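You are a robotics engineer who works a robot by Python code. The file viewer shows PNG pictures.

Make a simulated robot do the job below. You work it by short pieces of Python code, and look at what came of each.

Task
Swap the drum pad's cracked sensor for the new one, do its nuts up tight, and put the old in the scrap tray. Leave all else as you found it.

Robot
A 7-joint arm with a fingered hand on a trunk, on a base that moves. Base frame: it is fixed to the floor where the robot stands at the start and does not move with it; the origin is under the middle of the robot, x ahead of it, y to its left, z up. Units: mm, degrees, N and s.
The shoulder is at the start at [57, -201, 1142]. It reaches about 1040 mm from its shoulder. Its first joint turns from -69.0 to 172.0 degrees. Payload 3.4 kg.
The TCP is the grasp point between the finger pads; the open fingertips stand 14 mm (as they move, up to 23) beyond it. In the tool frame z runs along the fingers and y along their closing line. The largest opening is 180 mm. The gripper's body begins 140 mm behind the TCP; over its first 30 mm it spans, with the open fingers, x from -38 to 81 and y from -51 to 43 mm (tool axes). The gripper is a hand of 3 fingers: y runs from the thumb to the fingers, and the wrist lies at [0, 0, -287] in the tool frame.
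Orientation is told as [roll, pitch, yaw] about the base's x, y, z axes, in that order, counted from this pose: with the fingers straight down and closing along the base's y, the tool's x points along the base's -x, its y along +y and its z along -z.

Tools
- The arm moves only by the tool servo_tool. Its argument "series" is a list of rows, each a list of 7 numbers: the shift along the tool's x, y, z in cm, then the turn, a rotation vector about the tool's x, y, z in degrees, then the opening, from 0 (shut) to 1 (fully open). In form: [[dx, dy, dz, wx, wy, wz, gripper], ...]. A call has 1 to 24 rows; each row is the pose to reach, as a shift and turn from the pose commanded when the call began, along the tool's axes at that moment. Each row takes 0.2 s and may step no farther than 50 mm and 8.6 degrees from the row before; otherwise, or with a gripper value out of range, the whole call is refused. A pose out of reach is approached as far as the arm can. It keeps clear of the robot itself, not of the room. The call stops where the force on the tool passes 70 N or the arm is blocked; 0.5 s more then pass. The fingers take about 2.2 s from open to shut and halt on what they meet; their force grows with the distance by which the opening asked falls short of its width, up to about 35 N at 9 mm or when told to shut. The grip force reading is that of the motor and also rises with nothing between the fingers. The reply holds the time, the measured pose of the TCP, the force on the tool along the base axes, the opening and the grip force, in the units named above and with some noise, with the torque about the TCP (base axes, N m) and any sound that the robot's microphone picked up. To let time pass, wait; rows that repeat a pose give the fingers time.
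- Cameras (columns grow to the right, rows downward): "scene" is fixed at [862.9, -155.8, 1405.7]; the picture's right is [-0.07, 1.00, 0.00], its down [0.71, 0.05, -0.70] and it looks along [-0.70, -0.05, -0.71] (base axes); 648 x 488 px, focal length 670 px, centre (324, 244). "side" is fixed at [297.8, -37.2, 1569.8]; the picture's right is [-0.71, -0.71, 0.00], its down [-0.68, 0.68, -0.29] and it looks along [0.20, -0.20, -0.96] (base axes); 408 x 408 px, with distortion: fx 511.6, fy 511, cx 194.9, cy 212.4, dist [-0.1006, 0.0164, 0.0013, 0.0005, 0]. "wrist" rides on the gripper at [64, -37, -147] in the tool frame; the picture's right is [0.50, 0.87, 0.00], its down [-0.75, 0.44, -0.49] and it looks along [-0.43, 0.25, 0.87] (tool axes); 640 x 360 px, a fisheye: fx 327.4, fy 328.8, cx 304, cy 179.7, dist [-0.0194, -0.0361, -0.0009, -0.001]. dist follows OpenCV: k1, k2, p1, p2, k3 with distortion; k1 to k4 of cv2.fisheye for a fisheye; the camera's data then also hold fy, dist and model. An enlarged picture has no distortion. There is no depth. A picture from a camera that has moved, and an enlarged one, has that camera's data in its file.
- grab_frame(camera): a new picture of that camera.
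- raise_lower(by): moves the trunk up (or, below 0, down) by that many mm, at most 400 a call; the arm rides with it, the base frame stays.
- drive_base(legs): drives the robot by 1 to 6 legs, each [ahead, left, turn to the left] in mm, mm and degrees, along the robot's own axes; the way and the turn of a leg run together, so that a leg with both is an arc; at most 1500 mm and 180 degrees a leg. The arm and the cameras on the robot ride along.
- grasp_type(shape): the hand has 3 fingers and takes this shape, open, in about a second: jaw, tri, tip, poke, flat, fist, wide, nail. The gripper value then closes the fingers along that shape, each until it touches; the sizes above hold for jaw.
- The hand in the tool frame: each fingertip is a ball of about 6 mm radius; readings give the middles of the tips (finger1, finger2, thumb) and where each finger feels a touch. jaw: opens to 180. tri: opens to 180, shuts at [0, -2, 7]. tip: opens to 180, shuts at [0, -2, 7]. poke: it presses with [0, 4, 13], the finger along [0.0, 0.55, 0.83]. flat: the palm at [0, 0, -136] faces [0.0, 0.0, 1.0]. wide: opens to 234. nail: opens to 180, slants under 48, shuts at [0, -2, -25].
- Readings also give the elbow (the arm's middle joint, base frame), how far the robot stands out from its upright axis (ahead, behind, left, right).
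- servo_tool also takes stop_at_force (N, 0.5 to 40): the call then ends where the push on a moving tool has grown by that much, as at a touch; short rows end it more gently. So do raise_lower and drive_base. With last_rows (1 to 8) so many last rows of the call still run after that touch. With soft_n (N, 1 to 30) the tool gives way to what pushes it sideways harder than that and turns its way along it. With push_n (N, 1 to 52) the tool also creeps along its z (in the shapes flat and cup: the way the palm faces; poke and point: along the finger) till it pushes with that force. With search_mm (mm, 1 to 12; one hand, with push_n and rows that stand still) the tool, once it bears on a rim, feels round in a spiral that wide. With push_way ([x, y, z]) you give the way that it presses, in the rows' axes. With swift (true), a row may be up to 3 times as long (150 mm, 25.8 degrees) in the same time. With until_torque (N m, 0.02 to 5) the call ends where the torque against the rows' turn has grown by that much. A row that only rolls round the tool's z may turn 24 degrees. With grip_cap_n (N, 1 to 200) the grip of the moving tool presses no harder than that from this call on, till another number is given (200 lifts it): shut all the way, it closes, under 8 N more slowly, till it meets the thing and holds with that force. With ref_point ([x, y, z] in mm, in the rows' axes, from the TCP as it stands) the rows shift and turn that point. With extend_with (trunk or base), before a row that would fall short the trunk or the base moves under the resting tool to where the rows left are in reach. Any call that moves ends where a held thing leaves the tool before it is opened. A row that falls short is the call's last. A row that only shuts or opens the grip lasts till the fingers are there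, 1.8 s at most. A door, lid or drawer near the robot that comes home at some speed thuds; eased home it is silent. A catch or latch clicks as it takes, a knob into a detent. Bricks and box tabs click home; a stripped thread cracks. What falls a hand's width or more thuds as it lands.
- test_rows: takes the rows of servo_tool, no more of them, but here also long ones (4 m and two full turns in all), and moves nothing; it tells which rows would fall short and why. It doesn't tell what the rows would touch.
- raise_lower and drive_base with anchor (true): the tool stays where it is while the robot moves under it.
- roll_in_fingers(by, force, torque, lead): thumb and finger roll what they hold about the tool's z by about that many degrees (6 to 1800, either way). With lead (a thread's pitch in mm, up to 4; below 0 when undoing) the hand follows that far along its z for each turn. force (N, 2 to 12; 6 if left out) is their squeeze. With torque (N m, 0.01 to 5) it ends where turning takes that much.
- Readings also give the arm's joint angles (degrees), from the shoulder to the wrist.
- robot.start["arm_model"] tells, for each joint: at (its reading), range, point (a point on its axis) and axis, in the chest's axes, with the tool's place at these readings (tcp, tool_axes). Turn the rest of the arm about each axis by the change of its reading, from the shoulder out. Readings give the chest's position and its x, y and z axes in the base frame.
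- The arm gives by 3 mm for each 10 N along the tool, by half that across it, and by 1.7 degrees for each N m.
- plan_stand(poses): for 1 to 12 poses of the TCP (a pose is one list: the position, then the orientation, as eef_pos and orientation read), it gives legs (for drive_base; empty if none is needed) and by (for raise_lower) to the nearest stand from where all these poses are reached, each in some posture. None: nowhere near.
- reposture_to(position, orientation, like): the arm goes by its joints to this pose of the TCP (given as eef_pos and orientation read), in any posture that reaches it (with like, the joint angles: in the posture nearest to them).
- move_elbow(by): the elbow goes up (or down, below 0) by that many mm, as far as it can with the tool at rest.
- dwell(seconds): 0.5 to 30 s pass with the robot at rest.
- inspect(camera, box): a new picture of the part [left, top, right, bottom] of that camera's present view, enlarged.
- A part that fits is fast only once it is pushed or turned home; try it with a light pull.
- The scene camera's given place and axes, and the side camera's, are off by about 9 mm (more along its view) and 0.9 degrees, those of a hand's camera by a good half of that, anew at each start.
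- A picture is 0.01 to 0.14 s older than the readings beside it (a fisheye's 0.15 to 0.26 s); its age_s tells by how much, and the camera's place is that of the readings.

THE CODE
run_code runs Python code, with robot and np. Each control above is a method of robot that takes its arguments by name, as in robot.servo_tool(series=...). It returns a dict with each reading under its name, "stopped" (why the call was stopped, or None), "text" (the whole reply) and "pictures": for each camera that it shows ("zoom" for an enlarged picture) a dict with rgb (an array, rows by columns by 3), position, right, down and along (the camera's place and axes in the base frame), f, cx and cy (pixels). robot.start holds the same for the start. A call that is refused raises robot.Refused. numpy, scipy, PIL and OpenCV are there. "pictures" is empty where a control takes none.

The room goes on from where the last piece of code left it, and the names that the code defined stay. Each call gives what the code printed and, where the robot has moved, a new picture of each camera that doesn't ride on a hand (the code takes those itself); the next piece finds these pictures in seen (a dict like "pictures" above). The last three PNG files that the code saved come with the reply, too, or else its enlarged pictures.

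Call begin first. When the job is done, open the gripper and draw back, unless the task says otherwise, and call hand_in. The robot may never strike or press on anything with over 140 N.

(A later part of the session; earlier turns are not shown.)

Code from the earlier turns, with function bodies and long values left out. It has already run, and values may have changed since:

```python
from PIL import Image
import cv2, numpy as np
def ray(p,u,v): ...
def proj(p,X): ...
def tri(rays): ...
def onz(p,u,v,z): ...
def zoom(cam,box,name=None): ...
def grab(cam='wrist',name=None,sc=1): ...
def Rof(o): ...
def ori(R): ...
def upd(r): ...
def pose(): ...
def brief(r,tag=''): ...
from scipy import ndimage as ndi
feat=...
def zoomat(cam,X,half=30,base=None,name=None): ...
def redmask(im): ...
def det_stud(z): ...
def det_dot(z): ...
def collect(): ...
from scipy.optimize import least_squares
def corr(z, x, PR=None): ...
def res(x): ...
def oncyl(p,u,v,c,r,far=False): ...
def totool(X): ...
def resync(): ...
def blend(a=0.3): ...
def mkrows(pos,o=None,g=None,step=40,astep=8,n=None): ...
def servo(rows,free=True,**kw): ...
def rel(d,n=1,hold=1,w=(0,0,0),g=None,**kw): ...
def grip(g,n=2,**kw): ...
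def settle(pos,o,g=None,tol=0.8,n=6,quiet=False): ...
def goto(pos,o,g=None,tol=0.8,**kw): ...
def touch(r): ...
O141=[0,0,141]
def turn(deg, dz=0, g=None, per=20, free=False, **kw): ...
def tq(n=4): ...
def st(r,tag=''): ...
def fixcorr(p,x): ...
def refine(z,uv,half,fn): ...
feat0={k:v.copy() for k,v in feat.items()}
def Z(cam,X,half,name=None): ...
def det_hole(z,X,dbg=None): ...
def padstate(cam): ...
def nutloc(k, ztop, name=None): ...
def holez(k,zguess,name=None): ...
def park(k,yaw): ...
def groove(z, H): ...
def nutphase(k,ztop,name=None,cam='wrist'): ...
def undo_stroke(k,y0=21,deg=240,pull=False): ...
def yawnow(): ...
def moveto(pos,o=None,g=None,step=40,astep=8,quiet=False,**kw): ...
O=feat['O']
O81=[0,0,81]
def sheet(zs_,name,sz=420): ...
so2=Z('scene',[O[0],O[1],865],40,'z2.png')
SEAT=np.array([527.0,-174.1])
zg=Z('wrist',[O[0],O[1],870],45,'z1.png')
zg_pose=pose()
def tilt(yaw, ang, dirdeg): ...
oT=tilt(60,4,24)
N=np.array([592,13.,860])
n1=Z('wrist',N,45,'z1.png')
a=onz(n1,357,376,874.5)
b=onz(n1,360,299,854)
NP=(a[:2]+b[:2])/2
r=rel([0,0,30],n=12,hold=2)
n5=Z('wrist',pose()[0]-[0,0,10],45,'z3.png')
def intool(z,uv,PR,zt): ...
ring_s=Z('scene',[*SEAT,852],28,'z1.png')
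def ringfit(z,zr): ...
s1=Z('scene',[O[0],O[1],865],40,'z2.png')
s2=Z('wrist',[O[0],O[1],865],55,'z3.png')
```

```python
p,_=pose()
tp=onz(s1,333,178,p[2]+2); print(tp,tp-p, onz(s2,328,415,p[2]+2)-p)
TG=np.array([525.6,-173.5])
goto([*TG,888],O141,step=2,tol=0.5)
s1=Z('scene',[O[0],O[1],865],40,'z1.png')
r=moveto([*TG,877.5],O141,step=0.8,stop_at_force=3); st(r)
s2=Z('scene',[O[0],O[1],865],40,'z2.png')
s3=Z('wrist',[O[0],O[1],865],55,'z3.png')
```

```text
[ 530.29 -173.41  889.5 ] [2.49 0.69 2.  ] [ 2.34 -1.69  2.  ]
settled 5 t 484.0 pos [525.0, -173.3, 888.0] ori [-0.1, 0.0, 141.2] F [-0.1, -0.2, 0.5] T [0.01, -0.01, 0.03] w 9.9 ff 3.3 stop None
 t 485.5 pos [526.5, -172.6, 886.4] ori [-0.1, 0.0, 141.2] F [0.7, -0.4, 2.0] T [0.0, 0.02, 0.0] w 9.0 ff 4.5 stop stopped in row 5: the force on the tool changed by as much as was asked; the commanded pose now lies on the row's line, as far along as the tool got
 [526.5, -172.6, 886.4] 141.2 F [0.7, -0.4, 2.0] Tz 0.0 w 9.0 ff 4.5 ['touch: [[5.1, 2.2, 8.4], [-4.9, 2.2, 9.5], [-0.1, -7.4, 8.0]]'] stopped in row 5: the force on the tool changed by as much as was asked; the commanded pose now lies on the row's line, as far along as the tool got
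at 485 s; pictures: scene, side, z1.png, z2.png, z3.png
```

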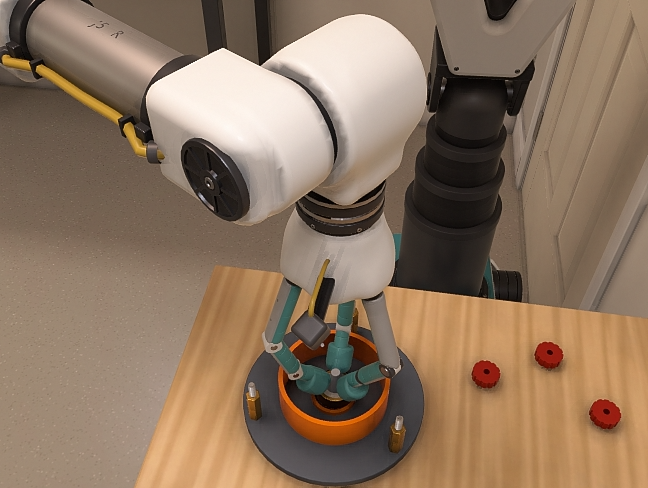

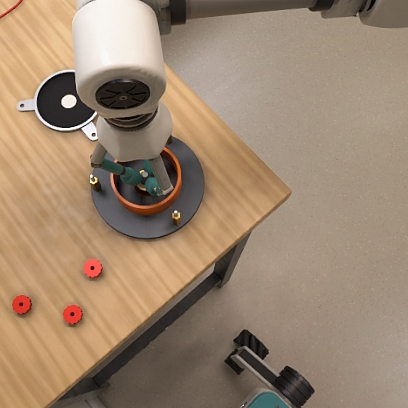

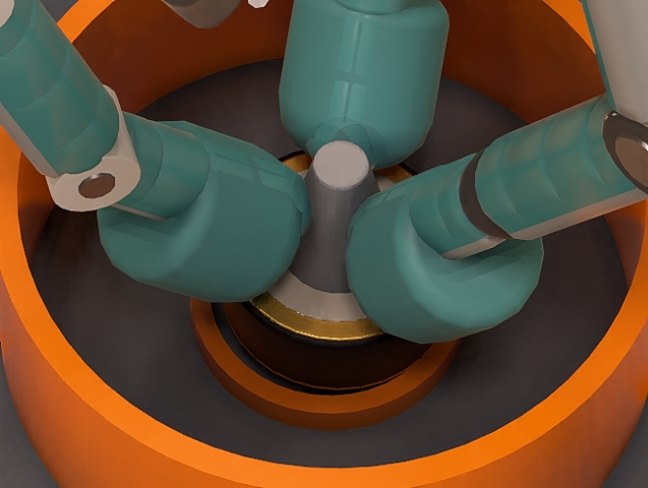

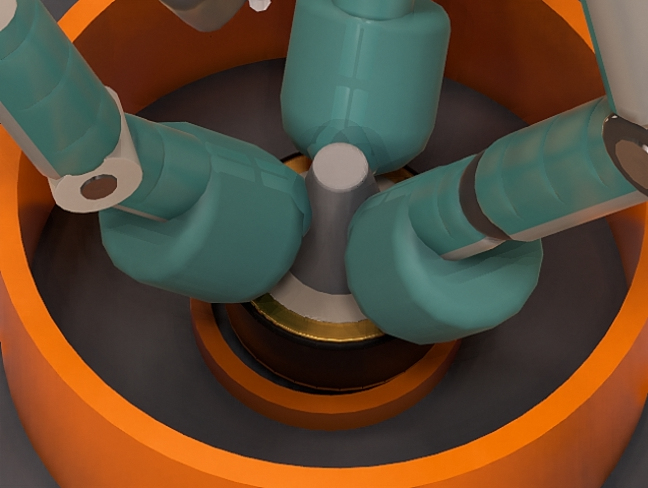

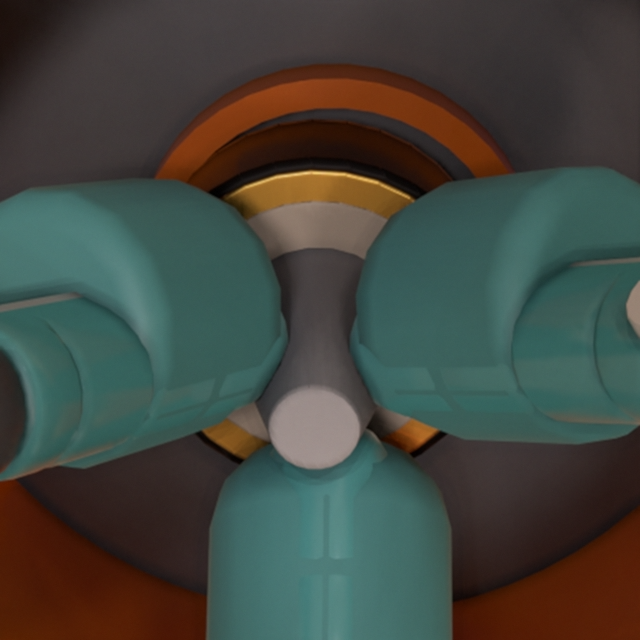

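```python
def det_tip(z,X):
    c=proj(z,X)[0]; im=cv2.GaussianBlur(z['rgb'].astype(np.float32),(0,0),1.0)
    u,v=int(c[0]),int(c[1]); col=np.median(im[v-4:v+5,u-4:u+5].reshape(-1,3),0)
    m=np.linalg.norm(im-col,axis=2)<22; m=ndi.binary_opening(m,iterations=3); lab,n=ndi.label(m); b=lab==lab[v,u]
    vv,uu=ndi.center_of_mass(b); return uu+.5,vv+.5,int(b.sum())
def senserr():
    p,_=pose(); z=Z('scene',[O[0],O[1],865],40); d=det_tip(z,[p[0]+1.5,p[1],p[2]+2]); X=onz(z,d[0],d[1],p[2]+2)
    return np.array([527.4,-173.9])-X[:2],d,z
e,d,z=senserr(); print(e,d)
for i in range(8):
    e,d,z=senserr(); p,_=pose(); print('err',e,d,p)
    if p[2]<883: break
    r=rel([*np.clip(e*0.8,-2,2),0],n=2,hold=1,free=False); st(r,'slide')
    r=rel([0,0,-4.5],n=6,stop_at_force=2.5,free=False); st(r,'down')
s2=Z('scene',[O[0],O[1],865],40,'z2.png')
s3=Z('wrist',[O[0],O[1],865],55,'z3.png')
```

```text
[-0.12 -1.35] (np.float64(340.0370061213133), np.float64(166.36700055648302), 1797)
err [-0.11 -1.35] (np.float64(340.0409470752089), np.float64(166.3401114206128), 1795) [ 526.5 -172.6  886.4]
slide [526.4, -172.6, 886.3] 141.2 F [0.2, -1.1, 1.3] Tz 0.01 w 10.7 ff 3.7 ['touch: [[5.1, 2.7, 8.4], [-4.7, 2.1, 9.1], [-0.7, -6.7, 7.5]]'] 
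down [524.8, -173.1, 886.9] 141.2 F [-0.1, -0.5, 2.6] Tz -0.05 w 10.8 ff 5.0 ['touch: [[4.6, 1.9, 8.4], [-4.8, 1.8, 8.2], [0.0, -6.9, 7.4]]'] stopped in row 4: the force on the tool changed by as much as was asked; the commanded pose now lies on the row's line, as far along as the tool got
err [-1.03 -0.32] (np.float64(332.641346688926), np.float64(169.29131886477464), 1797) [ 524.8 -173.1  886.9]
slide [525.2, -174.3, 886.7] 141.2 F [1.3, 0.5, 2.0] Tz -0.01 w 10.3 ff 4.3 ['touch: [[5.0, 1.6, 8.5], [-5.5, 2.0, 7.5], [-0.1, -8.0, 8.2]]'] 
down [525.9, -175.1, 886.7] 141.2 F [0.8, 0.0, 1.0] Tz -0.03 w 11.4 ff 4.9 ['touch: [[4.9, 1.8, 8.0], [-4.9, 2.7, 8.4], [-0.2, -8.1, 7.2]]'] stopped in row 5: the force on the tool changed by as much as was asked; the commanded pose now lies on the row's line, as far along as the tool got
err [-0.91 -0.13] (np.float64(331.3440567066521), np.float64(169.28407851690295), 1834) [ 525.9 -175.1  886.7]
slide [524.3, -174.5, 887.3] 141.2 F [2.1, 0.8, 3.1] Tz 0.01 w 10.8 ff 4.9 ['touch: [[5.2, 1.1, 8.0], [-3.9, 1.5, 8.6], [0.7, -7.8, 7.9]]'] 
down [524.4, -174.6, 887.4] 141.2 F [1.9, 0.3, 1.9] Tz -0.03 w 10.3 ff 5.3 ['touch: [[5.7, 2.1, 8.0], [-3.8, 2.6, 8.8], [0.3, -9.0, 7.0]]'] stopped in row 5: the force on the tool changed by as much as was asked; the commanded pose now lies on the row's line, as far along as the tool got
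err [-1.43  0.06] (np.float64(329.890772651473), np.float64(169.5555864369094), 1799) [ 524.4 -174.6  887.4]
slide [521.8, -174.4, 887.4] 141.1 F [3.2, 0.0, 3.1] Tz 0.02 w 10.2 ff 4.6 ['touch: [[4.8, 2.1, 7.8], [-4.1, 1.4, 7.6], [0.4, -7.4, 8.2]]'] 
down [523.9, -173.8, 886.5] 141.2 F [1.7, -0.9, 1.6] Tz -0.02 w 10.2 ff 5.4 ['touch: [[4.1, 1.7, 8.4], [-4.9, 2.2, 8.5], [-0.5, -7.9, 7.5]]'] stopped in row 4: the force on the tool changed by as much as was asked; the commanded pose now lies on the row's line, as far along as the tool got
err [ 0.95 -0.57] (np.float64(335.1884593519045), np.float64(159.37094940306991), 1759) [ 523.9 -173.8  886.5]
slide [524.1, -175.0, 888.0] 141.2 F [1.8, 0.3, 0.6] Tz -0.01 w 9.9 ff 4.7 ['touch: [[4.6, 2.7, 7.3], [-5.3, 2.3, 7.5], [-0.3, -7.6, 7.7]]'] 
down [524.3, -175.8, 887.4] 141.2 F [1.1, 0.3, 1.9] Tz 0.03 w 10.7 ff 5.4 ['touch: [[5.5, 2.7, 7.3], [-4.8, 2.4, 8.3], [0.2, -8.3, 7.7]]'] stopped in row 4: the force on the tool changed by as much as was asked; the commanded pose now lies on the row's line, as far along as the tool got
err [-0.16  1.26] (np.float64(322.2763157894737), np.float64(161.53604118993135), 1748) [ 524.3 -175.8  887.4]
slide [523.5, -173.8, 887.0] 141.2 F [1.8, 0.2, 3.5] Tz 0.0 w 11.1 ff 5.5 ['touch: [[5.1, 1.6, 8.1], [-4.1, 2.0, 8.1], [-0.5, -8.6, 7.4]]'] 
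down [524.0, -173.9, 886.7] 141.2 F [0.9, -0.4, 1.2] Tz -0.02 w 11.2 ff 5.0 ['touch: [[5.0, 2.1, 6.9], [-3.9, 2.6, 8.2], [0.0, -7.5, 7.8]]'] stopped in row 6: the force on the tool changed by as much as was asked; the commanded pose now lies on the row's line, as far along as the tool got
err [-0.43 -0.58] (np.float64(334.66058394160586), np.float64(166.68528916339136), 1781) [ 524.  -173.9  886.7]
slide [524.2, -173.4, 888.5] 141.2 F [1.8, 0.6, 2.5] Tz 0.01 w 11.0 ff 5.1 ['touch: [[4.5, 2.5, 8.1], [-3.7, 1.9, 8.1], [-0.4, -8.5, 8.1]]'] 
down [524.7, -174.3, 887.5] 141.2 F [1.8, 0.4, 2.6] Tz -0.04 w 10.7 ff 4.9 ['touch: [[5.0, 1.7, 8.7], [-4.4, 2.4, 8.1], [0.2, -8.1, 7.4]]'] stopped in row 6: the force on the tool changed by as much as was asked; the commanded pose now lies on the row's line, as far along as the tool got
err [-1.73  0.59] (np.float64(326.09457933370976), np.float64(170.68577075098815), 1771) [ 524.7 -174.3  887.5]
slide [524.2, -174.2, 887.1] 141.1 F [3.7, -0.2, 3.5] Tz 0.01 w 10.3 ff 5.2 ['touch: [[5.6, 1.3, 8.0], [-4.2, 1.5, 7.6], [0.4, -7.7, 7.4]]'] 
down [524.0, -174.0, 887.2] 141.1 F [3.3, -0.6, 2.6] Tz 0.04 w 10.2 ff 5.0 ['touch: [[6.1, 1.3, 8.5], [-3.6, 0.4, 7.5], [0.6, -9.1, 7.6]]'] stopped in row 6: the force on the tool changed by as much as was asked; the commanded pose now lies on the row's line, as far along as the tool got
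at 503 s; pictures: scene, side, z2.png, z3.png
```

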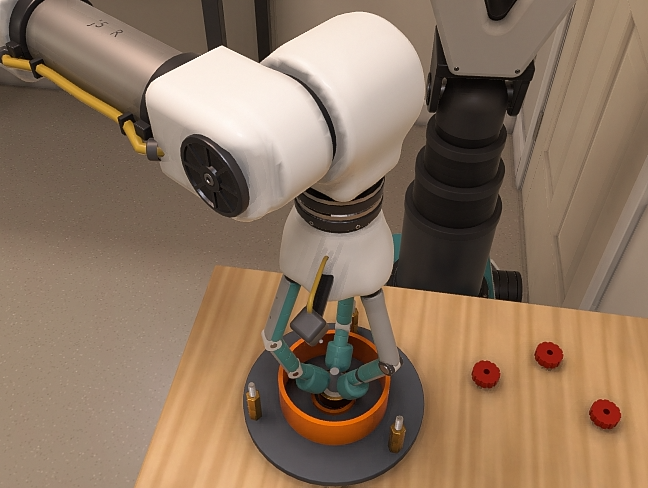

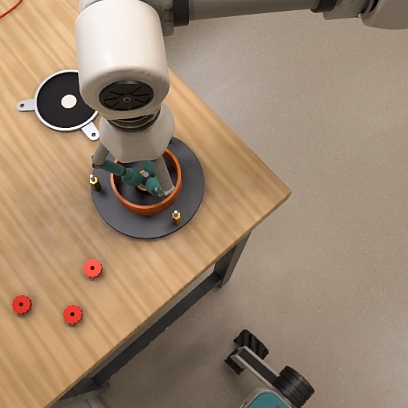

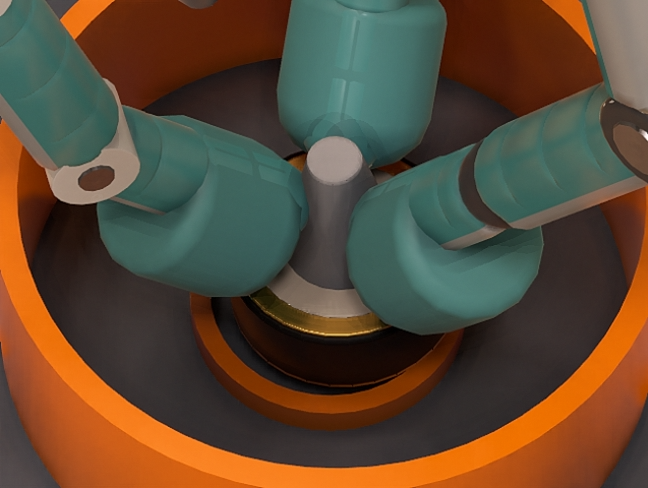

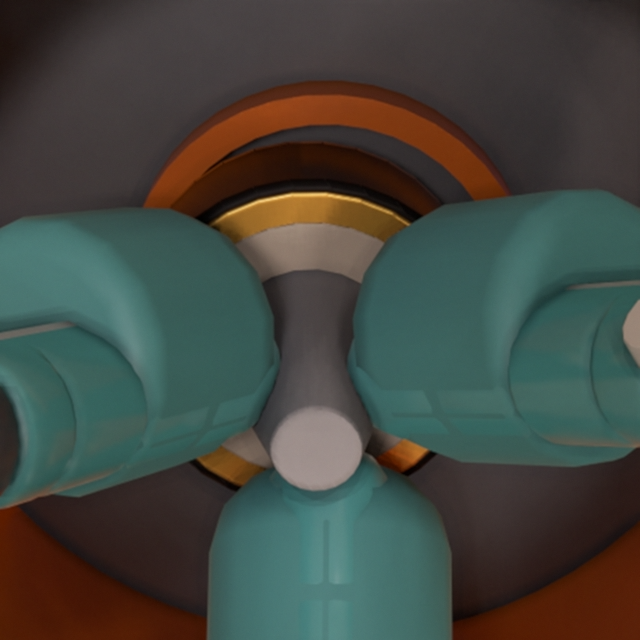

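```python
r=moveto([525.3,-174.5,889.5],O141,step=1.5); st(r)
goto([525.5,-175.6,889],O141,step=2,tol=0.5)
s1=Z('scene',[O[0],O[1],858],28,'z1.png')
r=moveto([525.5,-175.6,878],O141,step=1.0,stop_at_force=2.6); st(r)
s2=Z('scene',[O[0],O[1],858],28,'z2.png')
s3=Z('wrist',[O[0],O[1],865],55,'z3.png')
```

```text
t 504.2 pos [522.6, -173.6, 887.8] ori [0.1, -0.4, 140.6] F [1.2, -0.2, 0.6] T [0.0, 0.0, 0.01] w 10.5 ff 3.5 stop None
 [522.6, -173.6, 887.8] 140.6 F [1.2, -0.2, 0.6] Tz 0.01 w 10.5 ff 3.5 ['touch: [[5.4, 2.4, 8.2], [-3.1, 2.1, 7.5], [0.2, -7.6, 7.6]]'] 
settled 5 t 509.6 pos [526.1, -174.6, 888.7] ori [0.0, 0.1, 141.1] F [-0.6, 0.0, 0.0] T [0.01, -0.01, 0.02] w 9.9 ff 3.6 stop None
 t 512.2 pos [524.3, -173.3, 883.1] ori [0.0, 0.1, 141.1] F [0.1, 0.7, 1.0] T [0.02, -0.03, -0.01] w 9.8 ff 4.0 stop stopped in row 10: the force on the tool changed by as much as was asked; the commanded pose now lies on the row's line, as far along as the tool got
 [524.3, -173.3, 883.1] 141.1 F [0.1, 0.7, 1.0] Tz -0.01 w 9.8 ff 4.0 ['touch: [[5.5, 1.9, 8.3], [-5.2, 1.8, 7.7], [-0.2, -8.2, 7.8]]'] stopped in row 10: the force on the tool changed by as much as was asked; the commanded pose now lies on the row's line, as far along as the tool got
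at 512 s; pictures: scene, side, z1.png, z2.png, z3.png
```

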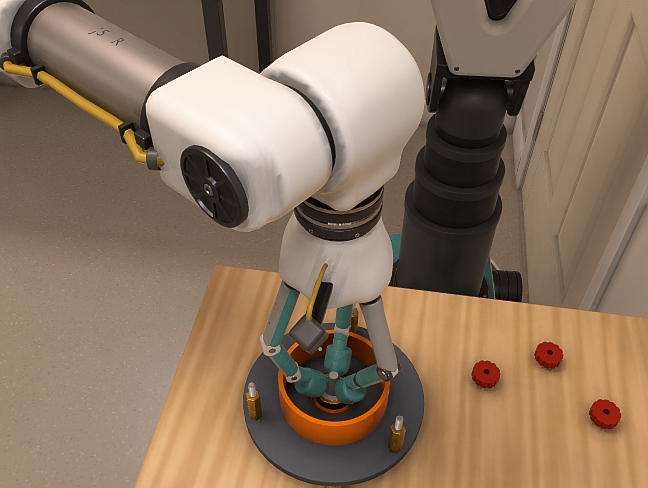

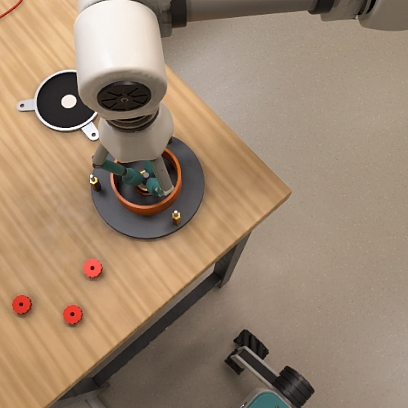

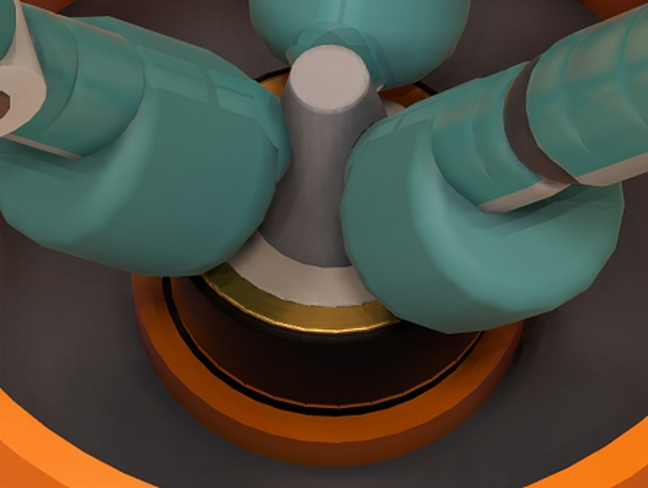

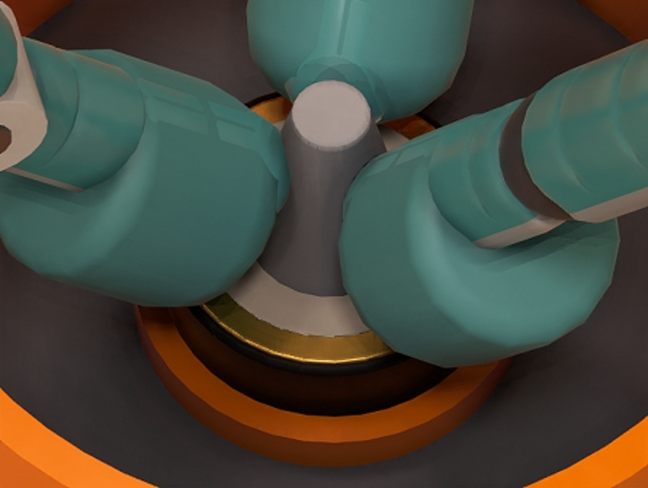

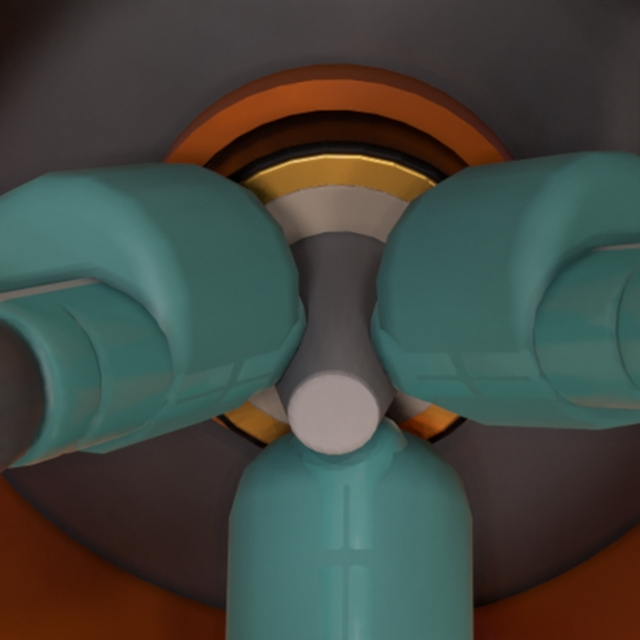

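```python
r=rel([0.5,0,-2],n=3,stop_at_force=3,free=False); st(r)
st(grip(0.11))
r=rel([0,0,50],n=10); moveto([O[0]+10,O[1]+60,950],O81,g=0.3); upd(robot.dwell(seconds=0.5))
sn2=Z('scene',[O[0],O[1],865],40,'z1.png')
sn3=Z('wrist',[O[0],O[1],865],50,'z2.png')
print(det_tip(sn2,[527.4,-174,882.5]),det_tip(so2,[527.4,-174,882.5]),sn2['cx'],sn2['cy'],so2['cx'],so2['cy'])
```

```text
[524.2, -173.3, 882.7] 141.1 F [0.5, -0.4, 1.3] Tz 0.03 w 11.1 ff 5.0 ['touch: [[4.9, 1.7, 8.3], [-4.5, 2.4, 7.8], [-0.3, -7.9, 7.9]]'] stopped in row 3: the force on the tool changed by as much as was asked; the commanded pose now lies on the row's line, as far along as the tool got
 [524.5, -174.5, 882.3] 141.1 F [0.3, 0.0, 0.1] Tz 0.01 w 20.0 ff 0.0 [] 
 t 519.5 pos [538.0, -114.5, 950.0] ori [0.2, 0.0, 80.7] F [-0.5, 0.1, -0.2] T [-0.01, 0.02, 0.0] w 54.1 ff 0.1 stop None
(np.float64(328.72980349344977), np.float64(184.24890829694323), 1832) (np.float64(319.07379032258063), np.float64(186.36612903225807), 2480) 269.1 -616.1 269.1 -616.1
at 520 s; pictures: scene, side, z1.png, z2.png
```

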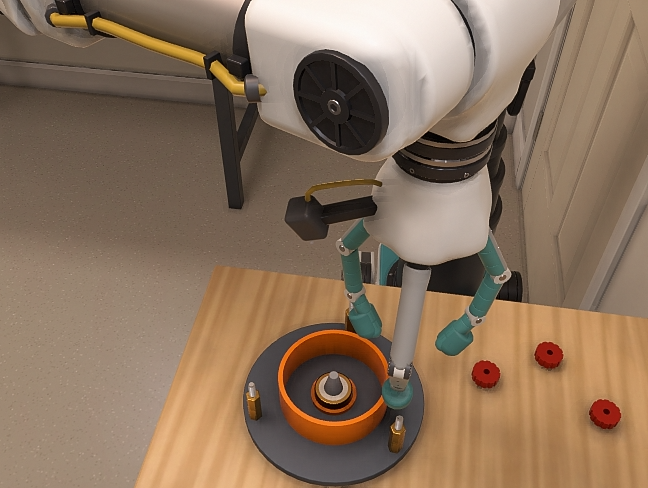

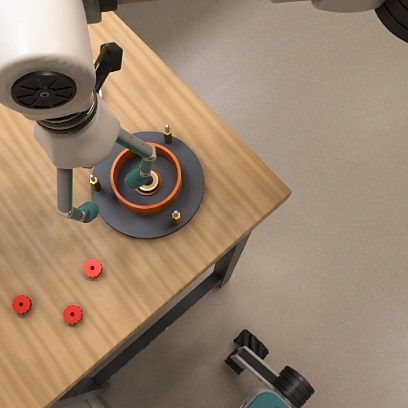

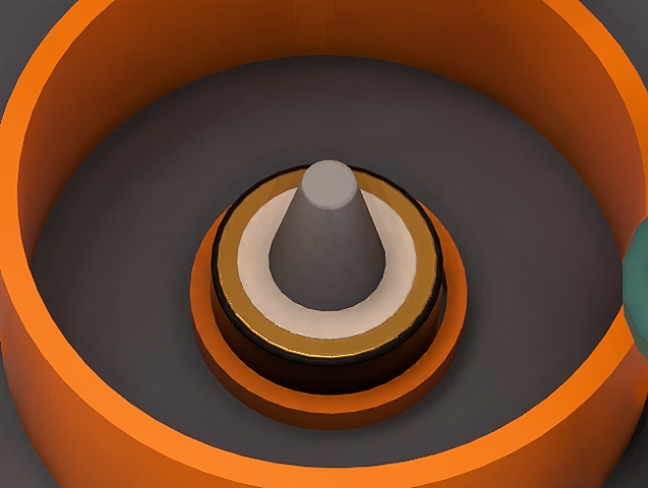

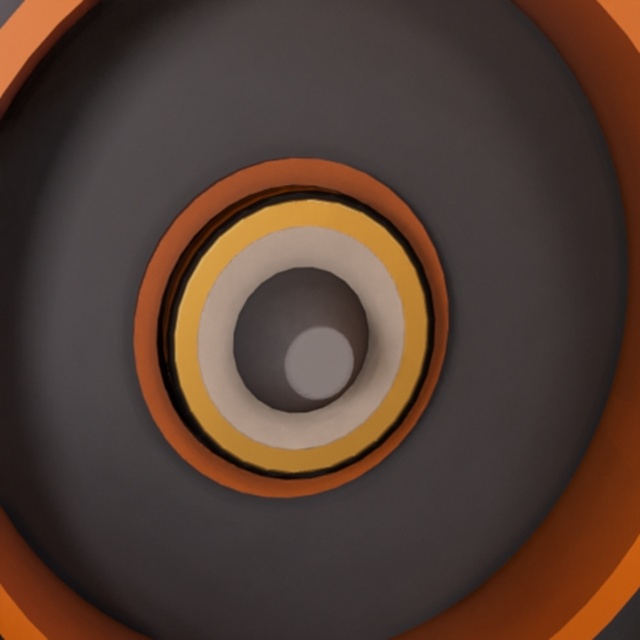

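```python
HP=np.array([718.,-185])
moveto([*HP,950],O81,g=0.72,step=25)
moveto([*HP,885],O81,step=15); upd(robot.dwell(seconds=0.5))
z=Z('wrist',[*HP,841],45,'z1.png'); d=det_dot(z); Hc=onz(z,*d,841); print(Hc)
ears=[Z('wrist',[Hc[0]+74.2*np.cos(a),Hc[1]+74.2*np.sin(a),844.5],30) for a in np.radians([170.5,-69.5,50.5])]
sheet(ears,'z2.png')
w=grab('wrist','w1.png',1.6)
```

```text
t 522.2 pos [719.1, -186.9, 947.6] ori [0.2, 0.0, 80.7] F [0.2, 1.0, 0.0] T [-0.02, -0.03, 0.0] w 129.9 ff 0.0 stop None
 t 523.8 pos [718.6, -187.0, 883.3] ori [0.1, 0.0, 80.7] F [0.1, -0.4, 0.1] T [-0.01, 0.04, 0.0] w 129.9 ff 0.0 stop None
[ 716.93 -184.77  841.  ]
at 524 s; pictures: scene, side, z1.png, z2.png, w1.png
```

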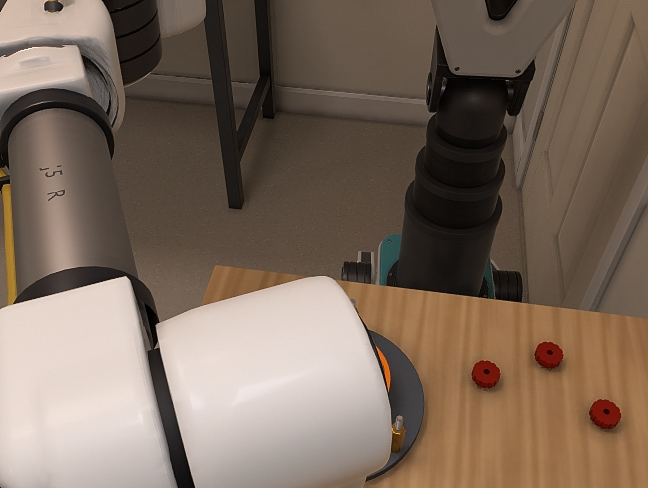

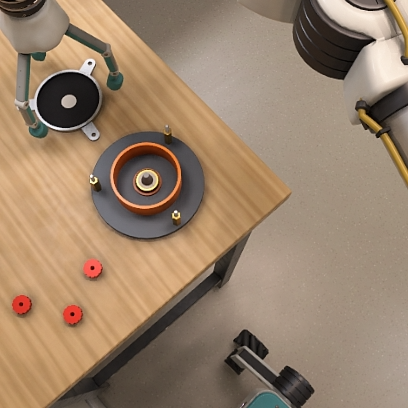

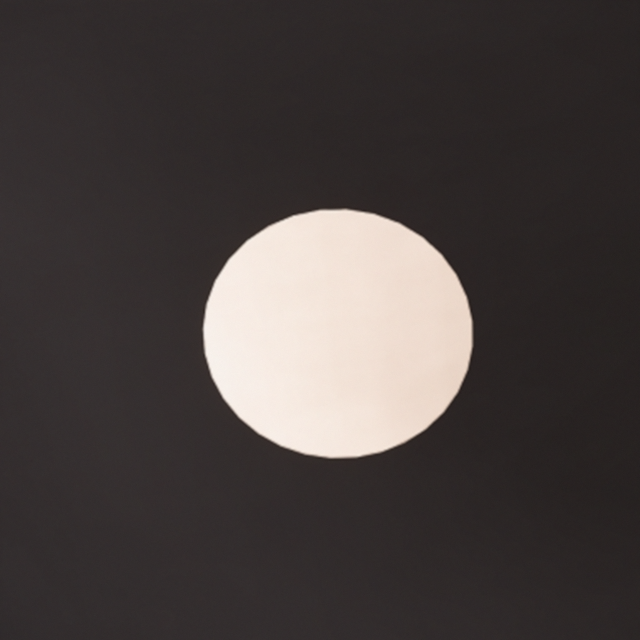

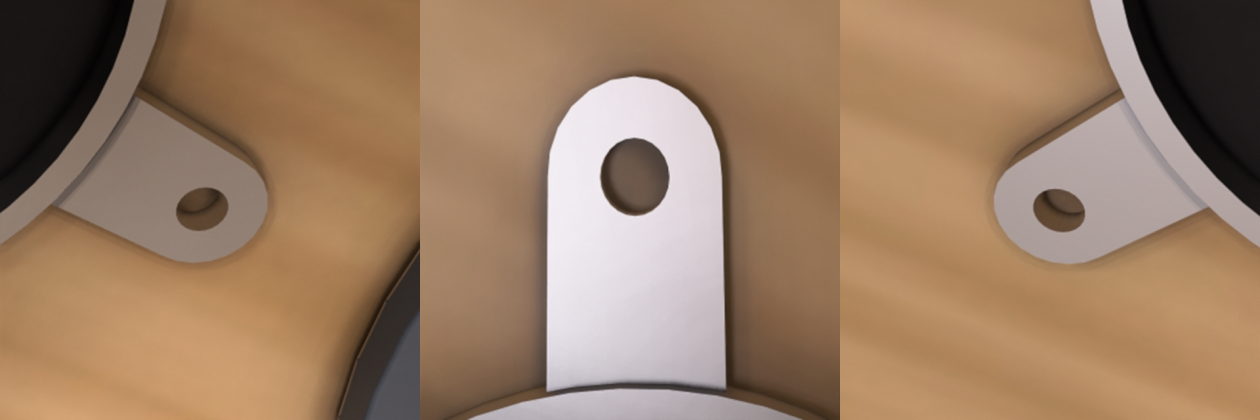

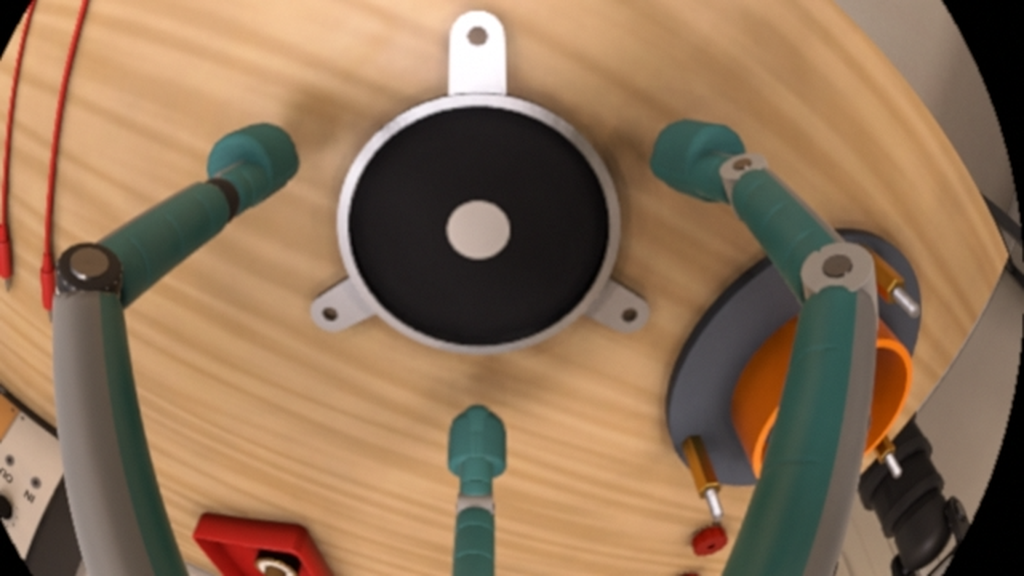

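```python
HC=np.array([717.3,-184.9])
goto([*HC,862],O81,g=0.65,step=4)
r=moveto([*HC,850],O81,step=0.8,stop_at_force=2.8); st(r)
r=grip(0,grip_cap_n=8); st(r,'shut'); r=upd(robot.dwell(seconds=0.8)); st(r); print(r['fingertips'])
r=rel([0,0,12],n=8,hold=2); st(r); print(tq(2))
w=grab('wrist','w1.png',1.6)
z=Z('side',[*HC,855],55,'z1.png')
```

```text
settled 0 t 525.9 pos [717.8, -185.4, 862.3] ori [0.1, 0.0, 80.7] F [0.1, 0.2, 0.7] T [0.01, 0.0, 0.04] w 117.1 ff 0.0 stop None
 t 529.1 pos [717.6, -186.8, 854.6] ori [0.2, -0.1, 80.7] F [0.5, 0.3, 2.4] T [0.01, 0.05, 0.04] w 117.2 ff 0.0 stop stopped in row 13: the force on the tool changed by as much as was asked; the commanded pose now lies on the row's line, as far along as the tool got
 [717.6, -186.8, 854.6] 80.7 F [0.5, 0.3, 2.4] Tz 0.04 w 117.2 ff 0.0 ['touch: [[58.7, 33.3, 14.4], [-58.5, 32.0, 14.2], -]'] stopped in row 13: the force on the tool changed by as much as was asked; the commanded pose now lies on the row's line, as far along as the tool got
shut [717.9, -186.9, 854.5] 80.7 F [0.2, -1.1, 1.9] Tz -0.01 w 99.7 ff 8.1 ['touch: [[46.8, 27.3, 7.9], [-47.7, 28.1, 7.0], [0.0, -52.1, 6.6]]'] 
 [717.8, -187.0, 854.5] 80.7 F [0.1, -1.2, 1.7] Tz 0.05 w 99.7 ff 7.6 ['touch: [[45.8, 26.1, 7.2], [-48.3, 28.7, 8.1], [0.0, -51.9, 7.2]]'] 
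[[49.1, 28.6, 6.9], [-51.2, 29.6, 6.7], [0.4, -56.3, 7.0]]
 [717.2, -185.6, 864.8] 80.7 F [0.8, 0.3, -0.7] Tz -0.01 w 99.9 ff 7.5 ['touch: [[45.2, 26.8, 6.8], [-46.9, 27.9, 7.3], [0.6, -51.4, 6.9]]'] 
(array([0.  , 0.01, 0.01]), array([ 0.38, -0.09, -0.58]))
at 534 s; pictures: scene, side, w1.png, z1.png
```

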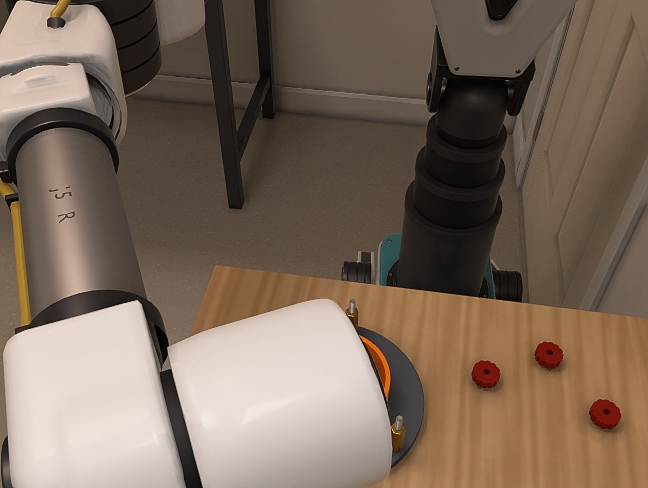

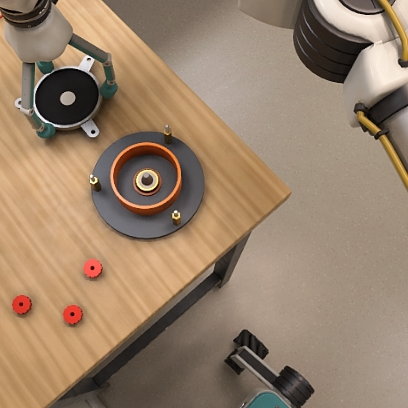

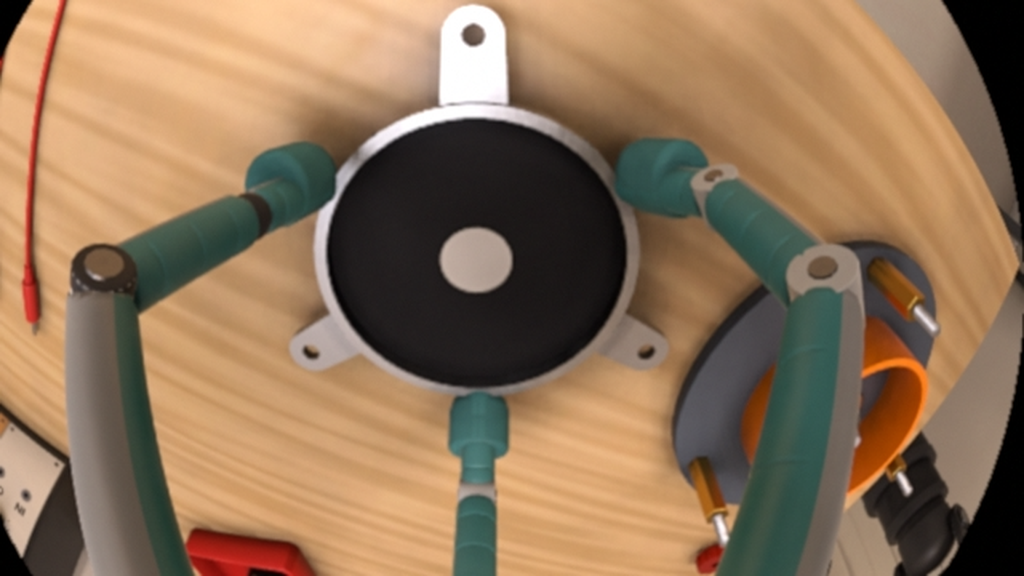

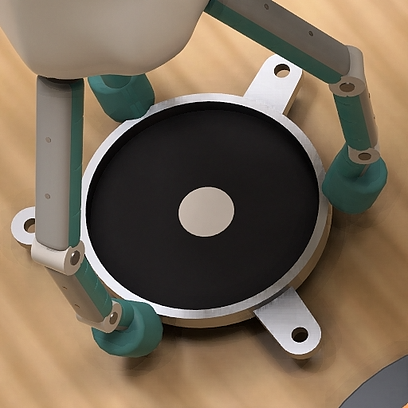

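```python
moveto([*HC,945],O81,step=10)
studs_side=[Z('side',feat[k],14) for k in 'ABC']
moveto([527,-174,945],O81,step=15)
goto([527.3,-174.6,919],O81,step=4,tol=0.7,stop_at_force=4)
def earviews():
    p,_=pose(); V={}
    for cam,h in(('scene',18),('side',14),('wrist',22)):
        V[cam]=[Z(cam,[*feat[k][:2],p[2]-12],h) for k in 'ABC']
    rows=[np.hstack([cv2.resize(z['rgb'][:,(z['rgb'].shape[1]-z['rgb'].shape[0])//2:][:,:z['rgb'].shape[0]],(340,340),interpolation=cv2.INTER_AREA) for z in V[c]]) for c in V]
    Image.fromarray(np.vstack(rows)).save('z1.png'); return V
V=earviews(); sheet(studs_side,'z2.png')
```

```text
t 536.4 pos [715.8, -183.4, 944.2] ori [0.4, 0.0, 81.2] F [-0.3, 0.7, -0.7] T [0.01, -0.01, 0.02] w 99.9 ff 7.8 stop None
 t 539.6 pos [528.0, -175.6, 945.0] ori [0.0, 0.0, 81.2] F [-0.4, -0.6, -0.8] T [-0.03, 0.01, -0.02] w 99.5 ff 8.2 stop None
settled 5 t 546.2 pos [526.9, -174.0, 919.5] ori [-0.3, -0.1, 80.6] F [-0.1, -0.6, -0.6] T [0.03, -0.02, 0.02] w 99.8 ff 7.8 stop None
at 546 s; pictures: scene, side, z1.png, z2.png
```

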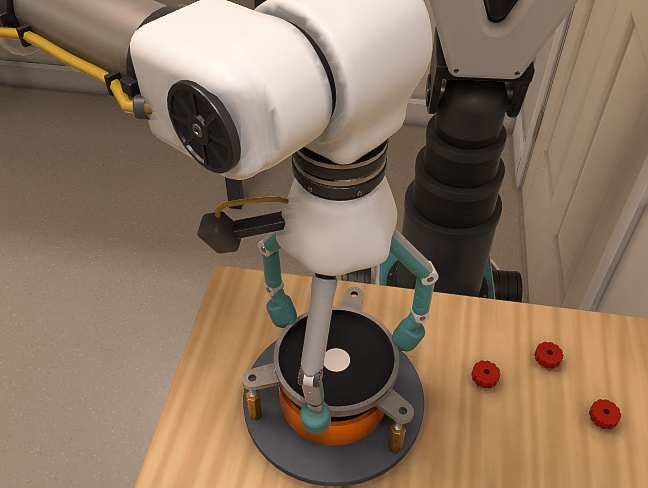

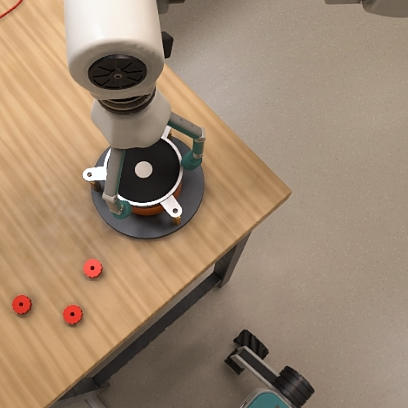

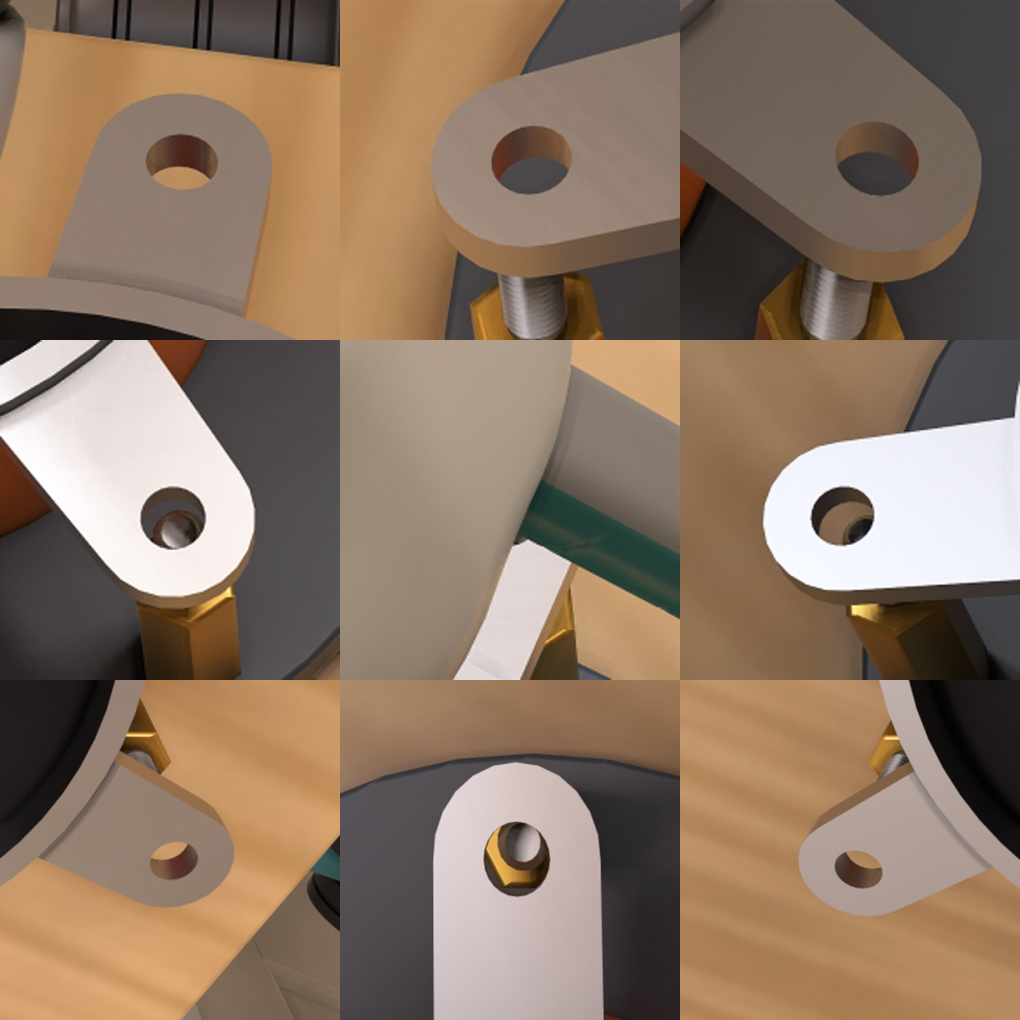

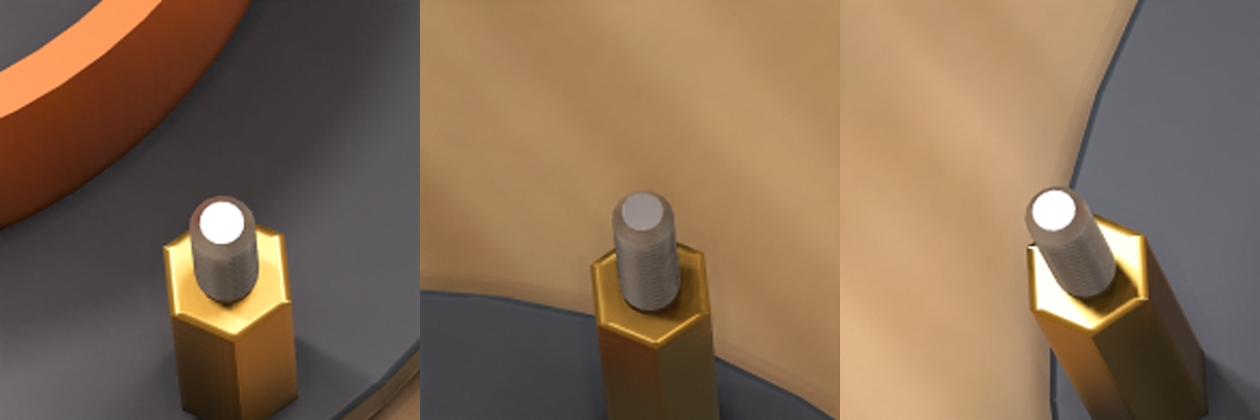

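```python
def uvsheet(z,u,v,col,row):
    H,W=z['rgb'].shape[:2]; return ((u-340*col)*H/340+(W-H)//2,(v-340*row)*H/340)
STUD={}
for k,z,uv in zip('ABC',studs_side,[(221.5,222),(643-420,211),(1053-840,209)]):
    STUD[k]=onz(z,uv[0]*408/420,uv[1]*408/420,feat0[k][2]); print(k,STUD[k])
hs={'A':[('scene',182,162),('side',173,518),('wrist',174,861)],'B':[('scene',532,160),('wrist',517,859)],'C':[('scene',877,159),('side',842.5,516),('wrist',858,869)]}
HO={}
for i,k in enumerate('ABC'):
    rs=[ray(V[c][i],*uvsheet(V[c][i],u,v,i,['scene','side','wrist'].index(c))) for c,u,v in hs[k]]
    HO[k],e=tri(rs[:2]); print(k,HO[k],e,'err',STUD[k]-HO[k],'| all',tri(rs), 'scene@z',[ (o+d*(909.5-o[2])/d[2]) for o,d in rs])
```

```text
A [ 453.94 -161.43  900.  ]
B [ 553.17 -243.39  900.09]
C [ 574.79 -116.51  900.38]
A [ 453.48 -160.35  909.02] [0.1, 0.1] err [ 0.46 -1.08 -9.03] | all (array([ 453.28, -160.48,  908.93]), [0.2, 0.2, 0.4]) scene@z [array([ 453.89, -160.3 ,  909.5 ]), array([ 453.36, -160.31,  909.5 ]), array([ 453.32, -161.05,  909.5 ])]
B [ 552.03 -241.91  908.66] [0.1, 0.1] err [ 1.14 -1.48 -8.57] | all (array([ 552.03, -241.91,  908.66]), [0.1, 0.1]) scene@z [array([ 552.58, -241.85,  909.5 ]), array([ 551.98, -241.87,  909.5 ])]
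C [ 573.91 -115.    910.46] [0.0, 0.0] err [  0.88  -1.51 -10.07] | all (array([ 573.53, -114.99,  910.17]), [0.2, 0.5, 0.6]) scene@z [array([ 573.35, -114.92,  909.5 ]), array([ 574.32, -115.11,  909.5 ]), array([ 573.04, -114.48,  909.5 ])]
at 546 s; pictures: none, as the robot has not moved
```

```python
def det_earhole(z,X):
    im=cv2.GaussianBlur(z['rgb'].astype(np.float32),(0,0),1.0); c=proj(z,X)[0]
    s=np.linalg.norm(proj(z,np.array(X)+np.array(z['right']))[0]-c)
    yy,xx=np.mgrid[:im.shape[0],:im.shape[1]]; rr=np.hypot(xx-c[0],yy-c[1])/s
    col=np.median(im[(rr>5.5)&(rr<7)],0); m=np.linalg.norm(im-col,axis=2)>0.25*np.linalg.norm(col)
    lab,n=ndi.label(m); best=None
    for k in range(1,n+1):
        b=lab==k
        if not 8<b.sum()/s/s<55: continue
        hull=cv2.convexHull(np.argwhere(b)[:,::-1].astype(np.int32)); M=cv2.moments(hull)
        q=np.array([M['m10']/M['m00']+.5,M['m01']/M['m00']+.5]); d=np.linalg.norm(q-c)/s
        if d<5 and (best is None or d<best[0]): best=(d,q,M['m00']/s/s)
    return best
def hooperr():
    p,_=pose(); E={}
    for k,dz in(('A',-10.5),('C',-9.2)):
        X=np.array([*STUD[k][:2],p[2]+dz]); z=Z('side',X,14); b=det_earhole(z,X)
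        E[k]=(STUD[k]-onz(z,*b[1],X[2]))[:2]
    ac=(STUD['C']-STUD['A'])[:2]; dd=E['C']-E['A']
    rot=np.degrees((ac[0]*dd[1]-ac[1]*dd[0])/(ac@ac))
    mid=(STUD['C']+STUD['A'])[:2]/2-np.array([527.3,-173.8])
    t=(E['A']+E['C'])/2-np.radians(rot)*np.array([-mid[1],mid[0]])
    return t,rot,E
print(hooperr())
rel([0.8,-1.3,-2],n=1,hold=3)
for i in range(8):
    t,rot,E=hooperr(); print(i,pose()[0],t,rot,E)
    if np.linalg.norm(t)<0.6 and abs(rot)<0.4: break
    rel([*(0.5*t),0.5*(917-pose()[0][2])],w=[0,0,0.6*rot],hold=3)
r=rel([0,0,-8],n=4,stop_at_force=3,free=False); st(r)
V=earviews()
```

```text
(array([ 0.56, -1.32]), np.float64(-0.23914917116512582), {'A': array([ 0.58, -1.02]), 'C': array([ 0.83, -1.5 ])})
0 [ 528.4 -175.6  917.7] [-0.53 -0.43] -0.2885792800169264 {'A': array([-0.58, -0.1 ]), 'C': array([-0.14, -0.63])}
1 [ 528.1 -174.5  917. ] [-0.08  0.14] -0.44314607186396127 {'A': array([0.05, 0.72]), 'C': array([ 0.32, -0.24])}
2 [ 528.7 -175.5  916. ] [-0.25  0.42] -0.46777694579596835 {'A': array([-0.06,  1.05]), 'C': array([ 0.12, -0.  ])}
3 [ 528.6 -175.6  916.5] [-0.19  0.47] 0.03368139099436392 {'A': array([-0.14,  0.45]), 'C': array([-0.29,  0.47])}
 [528.6, -175.4, 909.7] 80.2 F [0.2, -0.5, -0.8] Tz 0.01 w 99.5 ff 8.2 ['touch: [[44.4, 27.2, 7.8], [-47.1, 28.5, 7.7], [0.5, -51.4, 7.1]]']
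at 550 s; pictures: scene, side, z1.png
```

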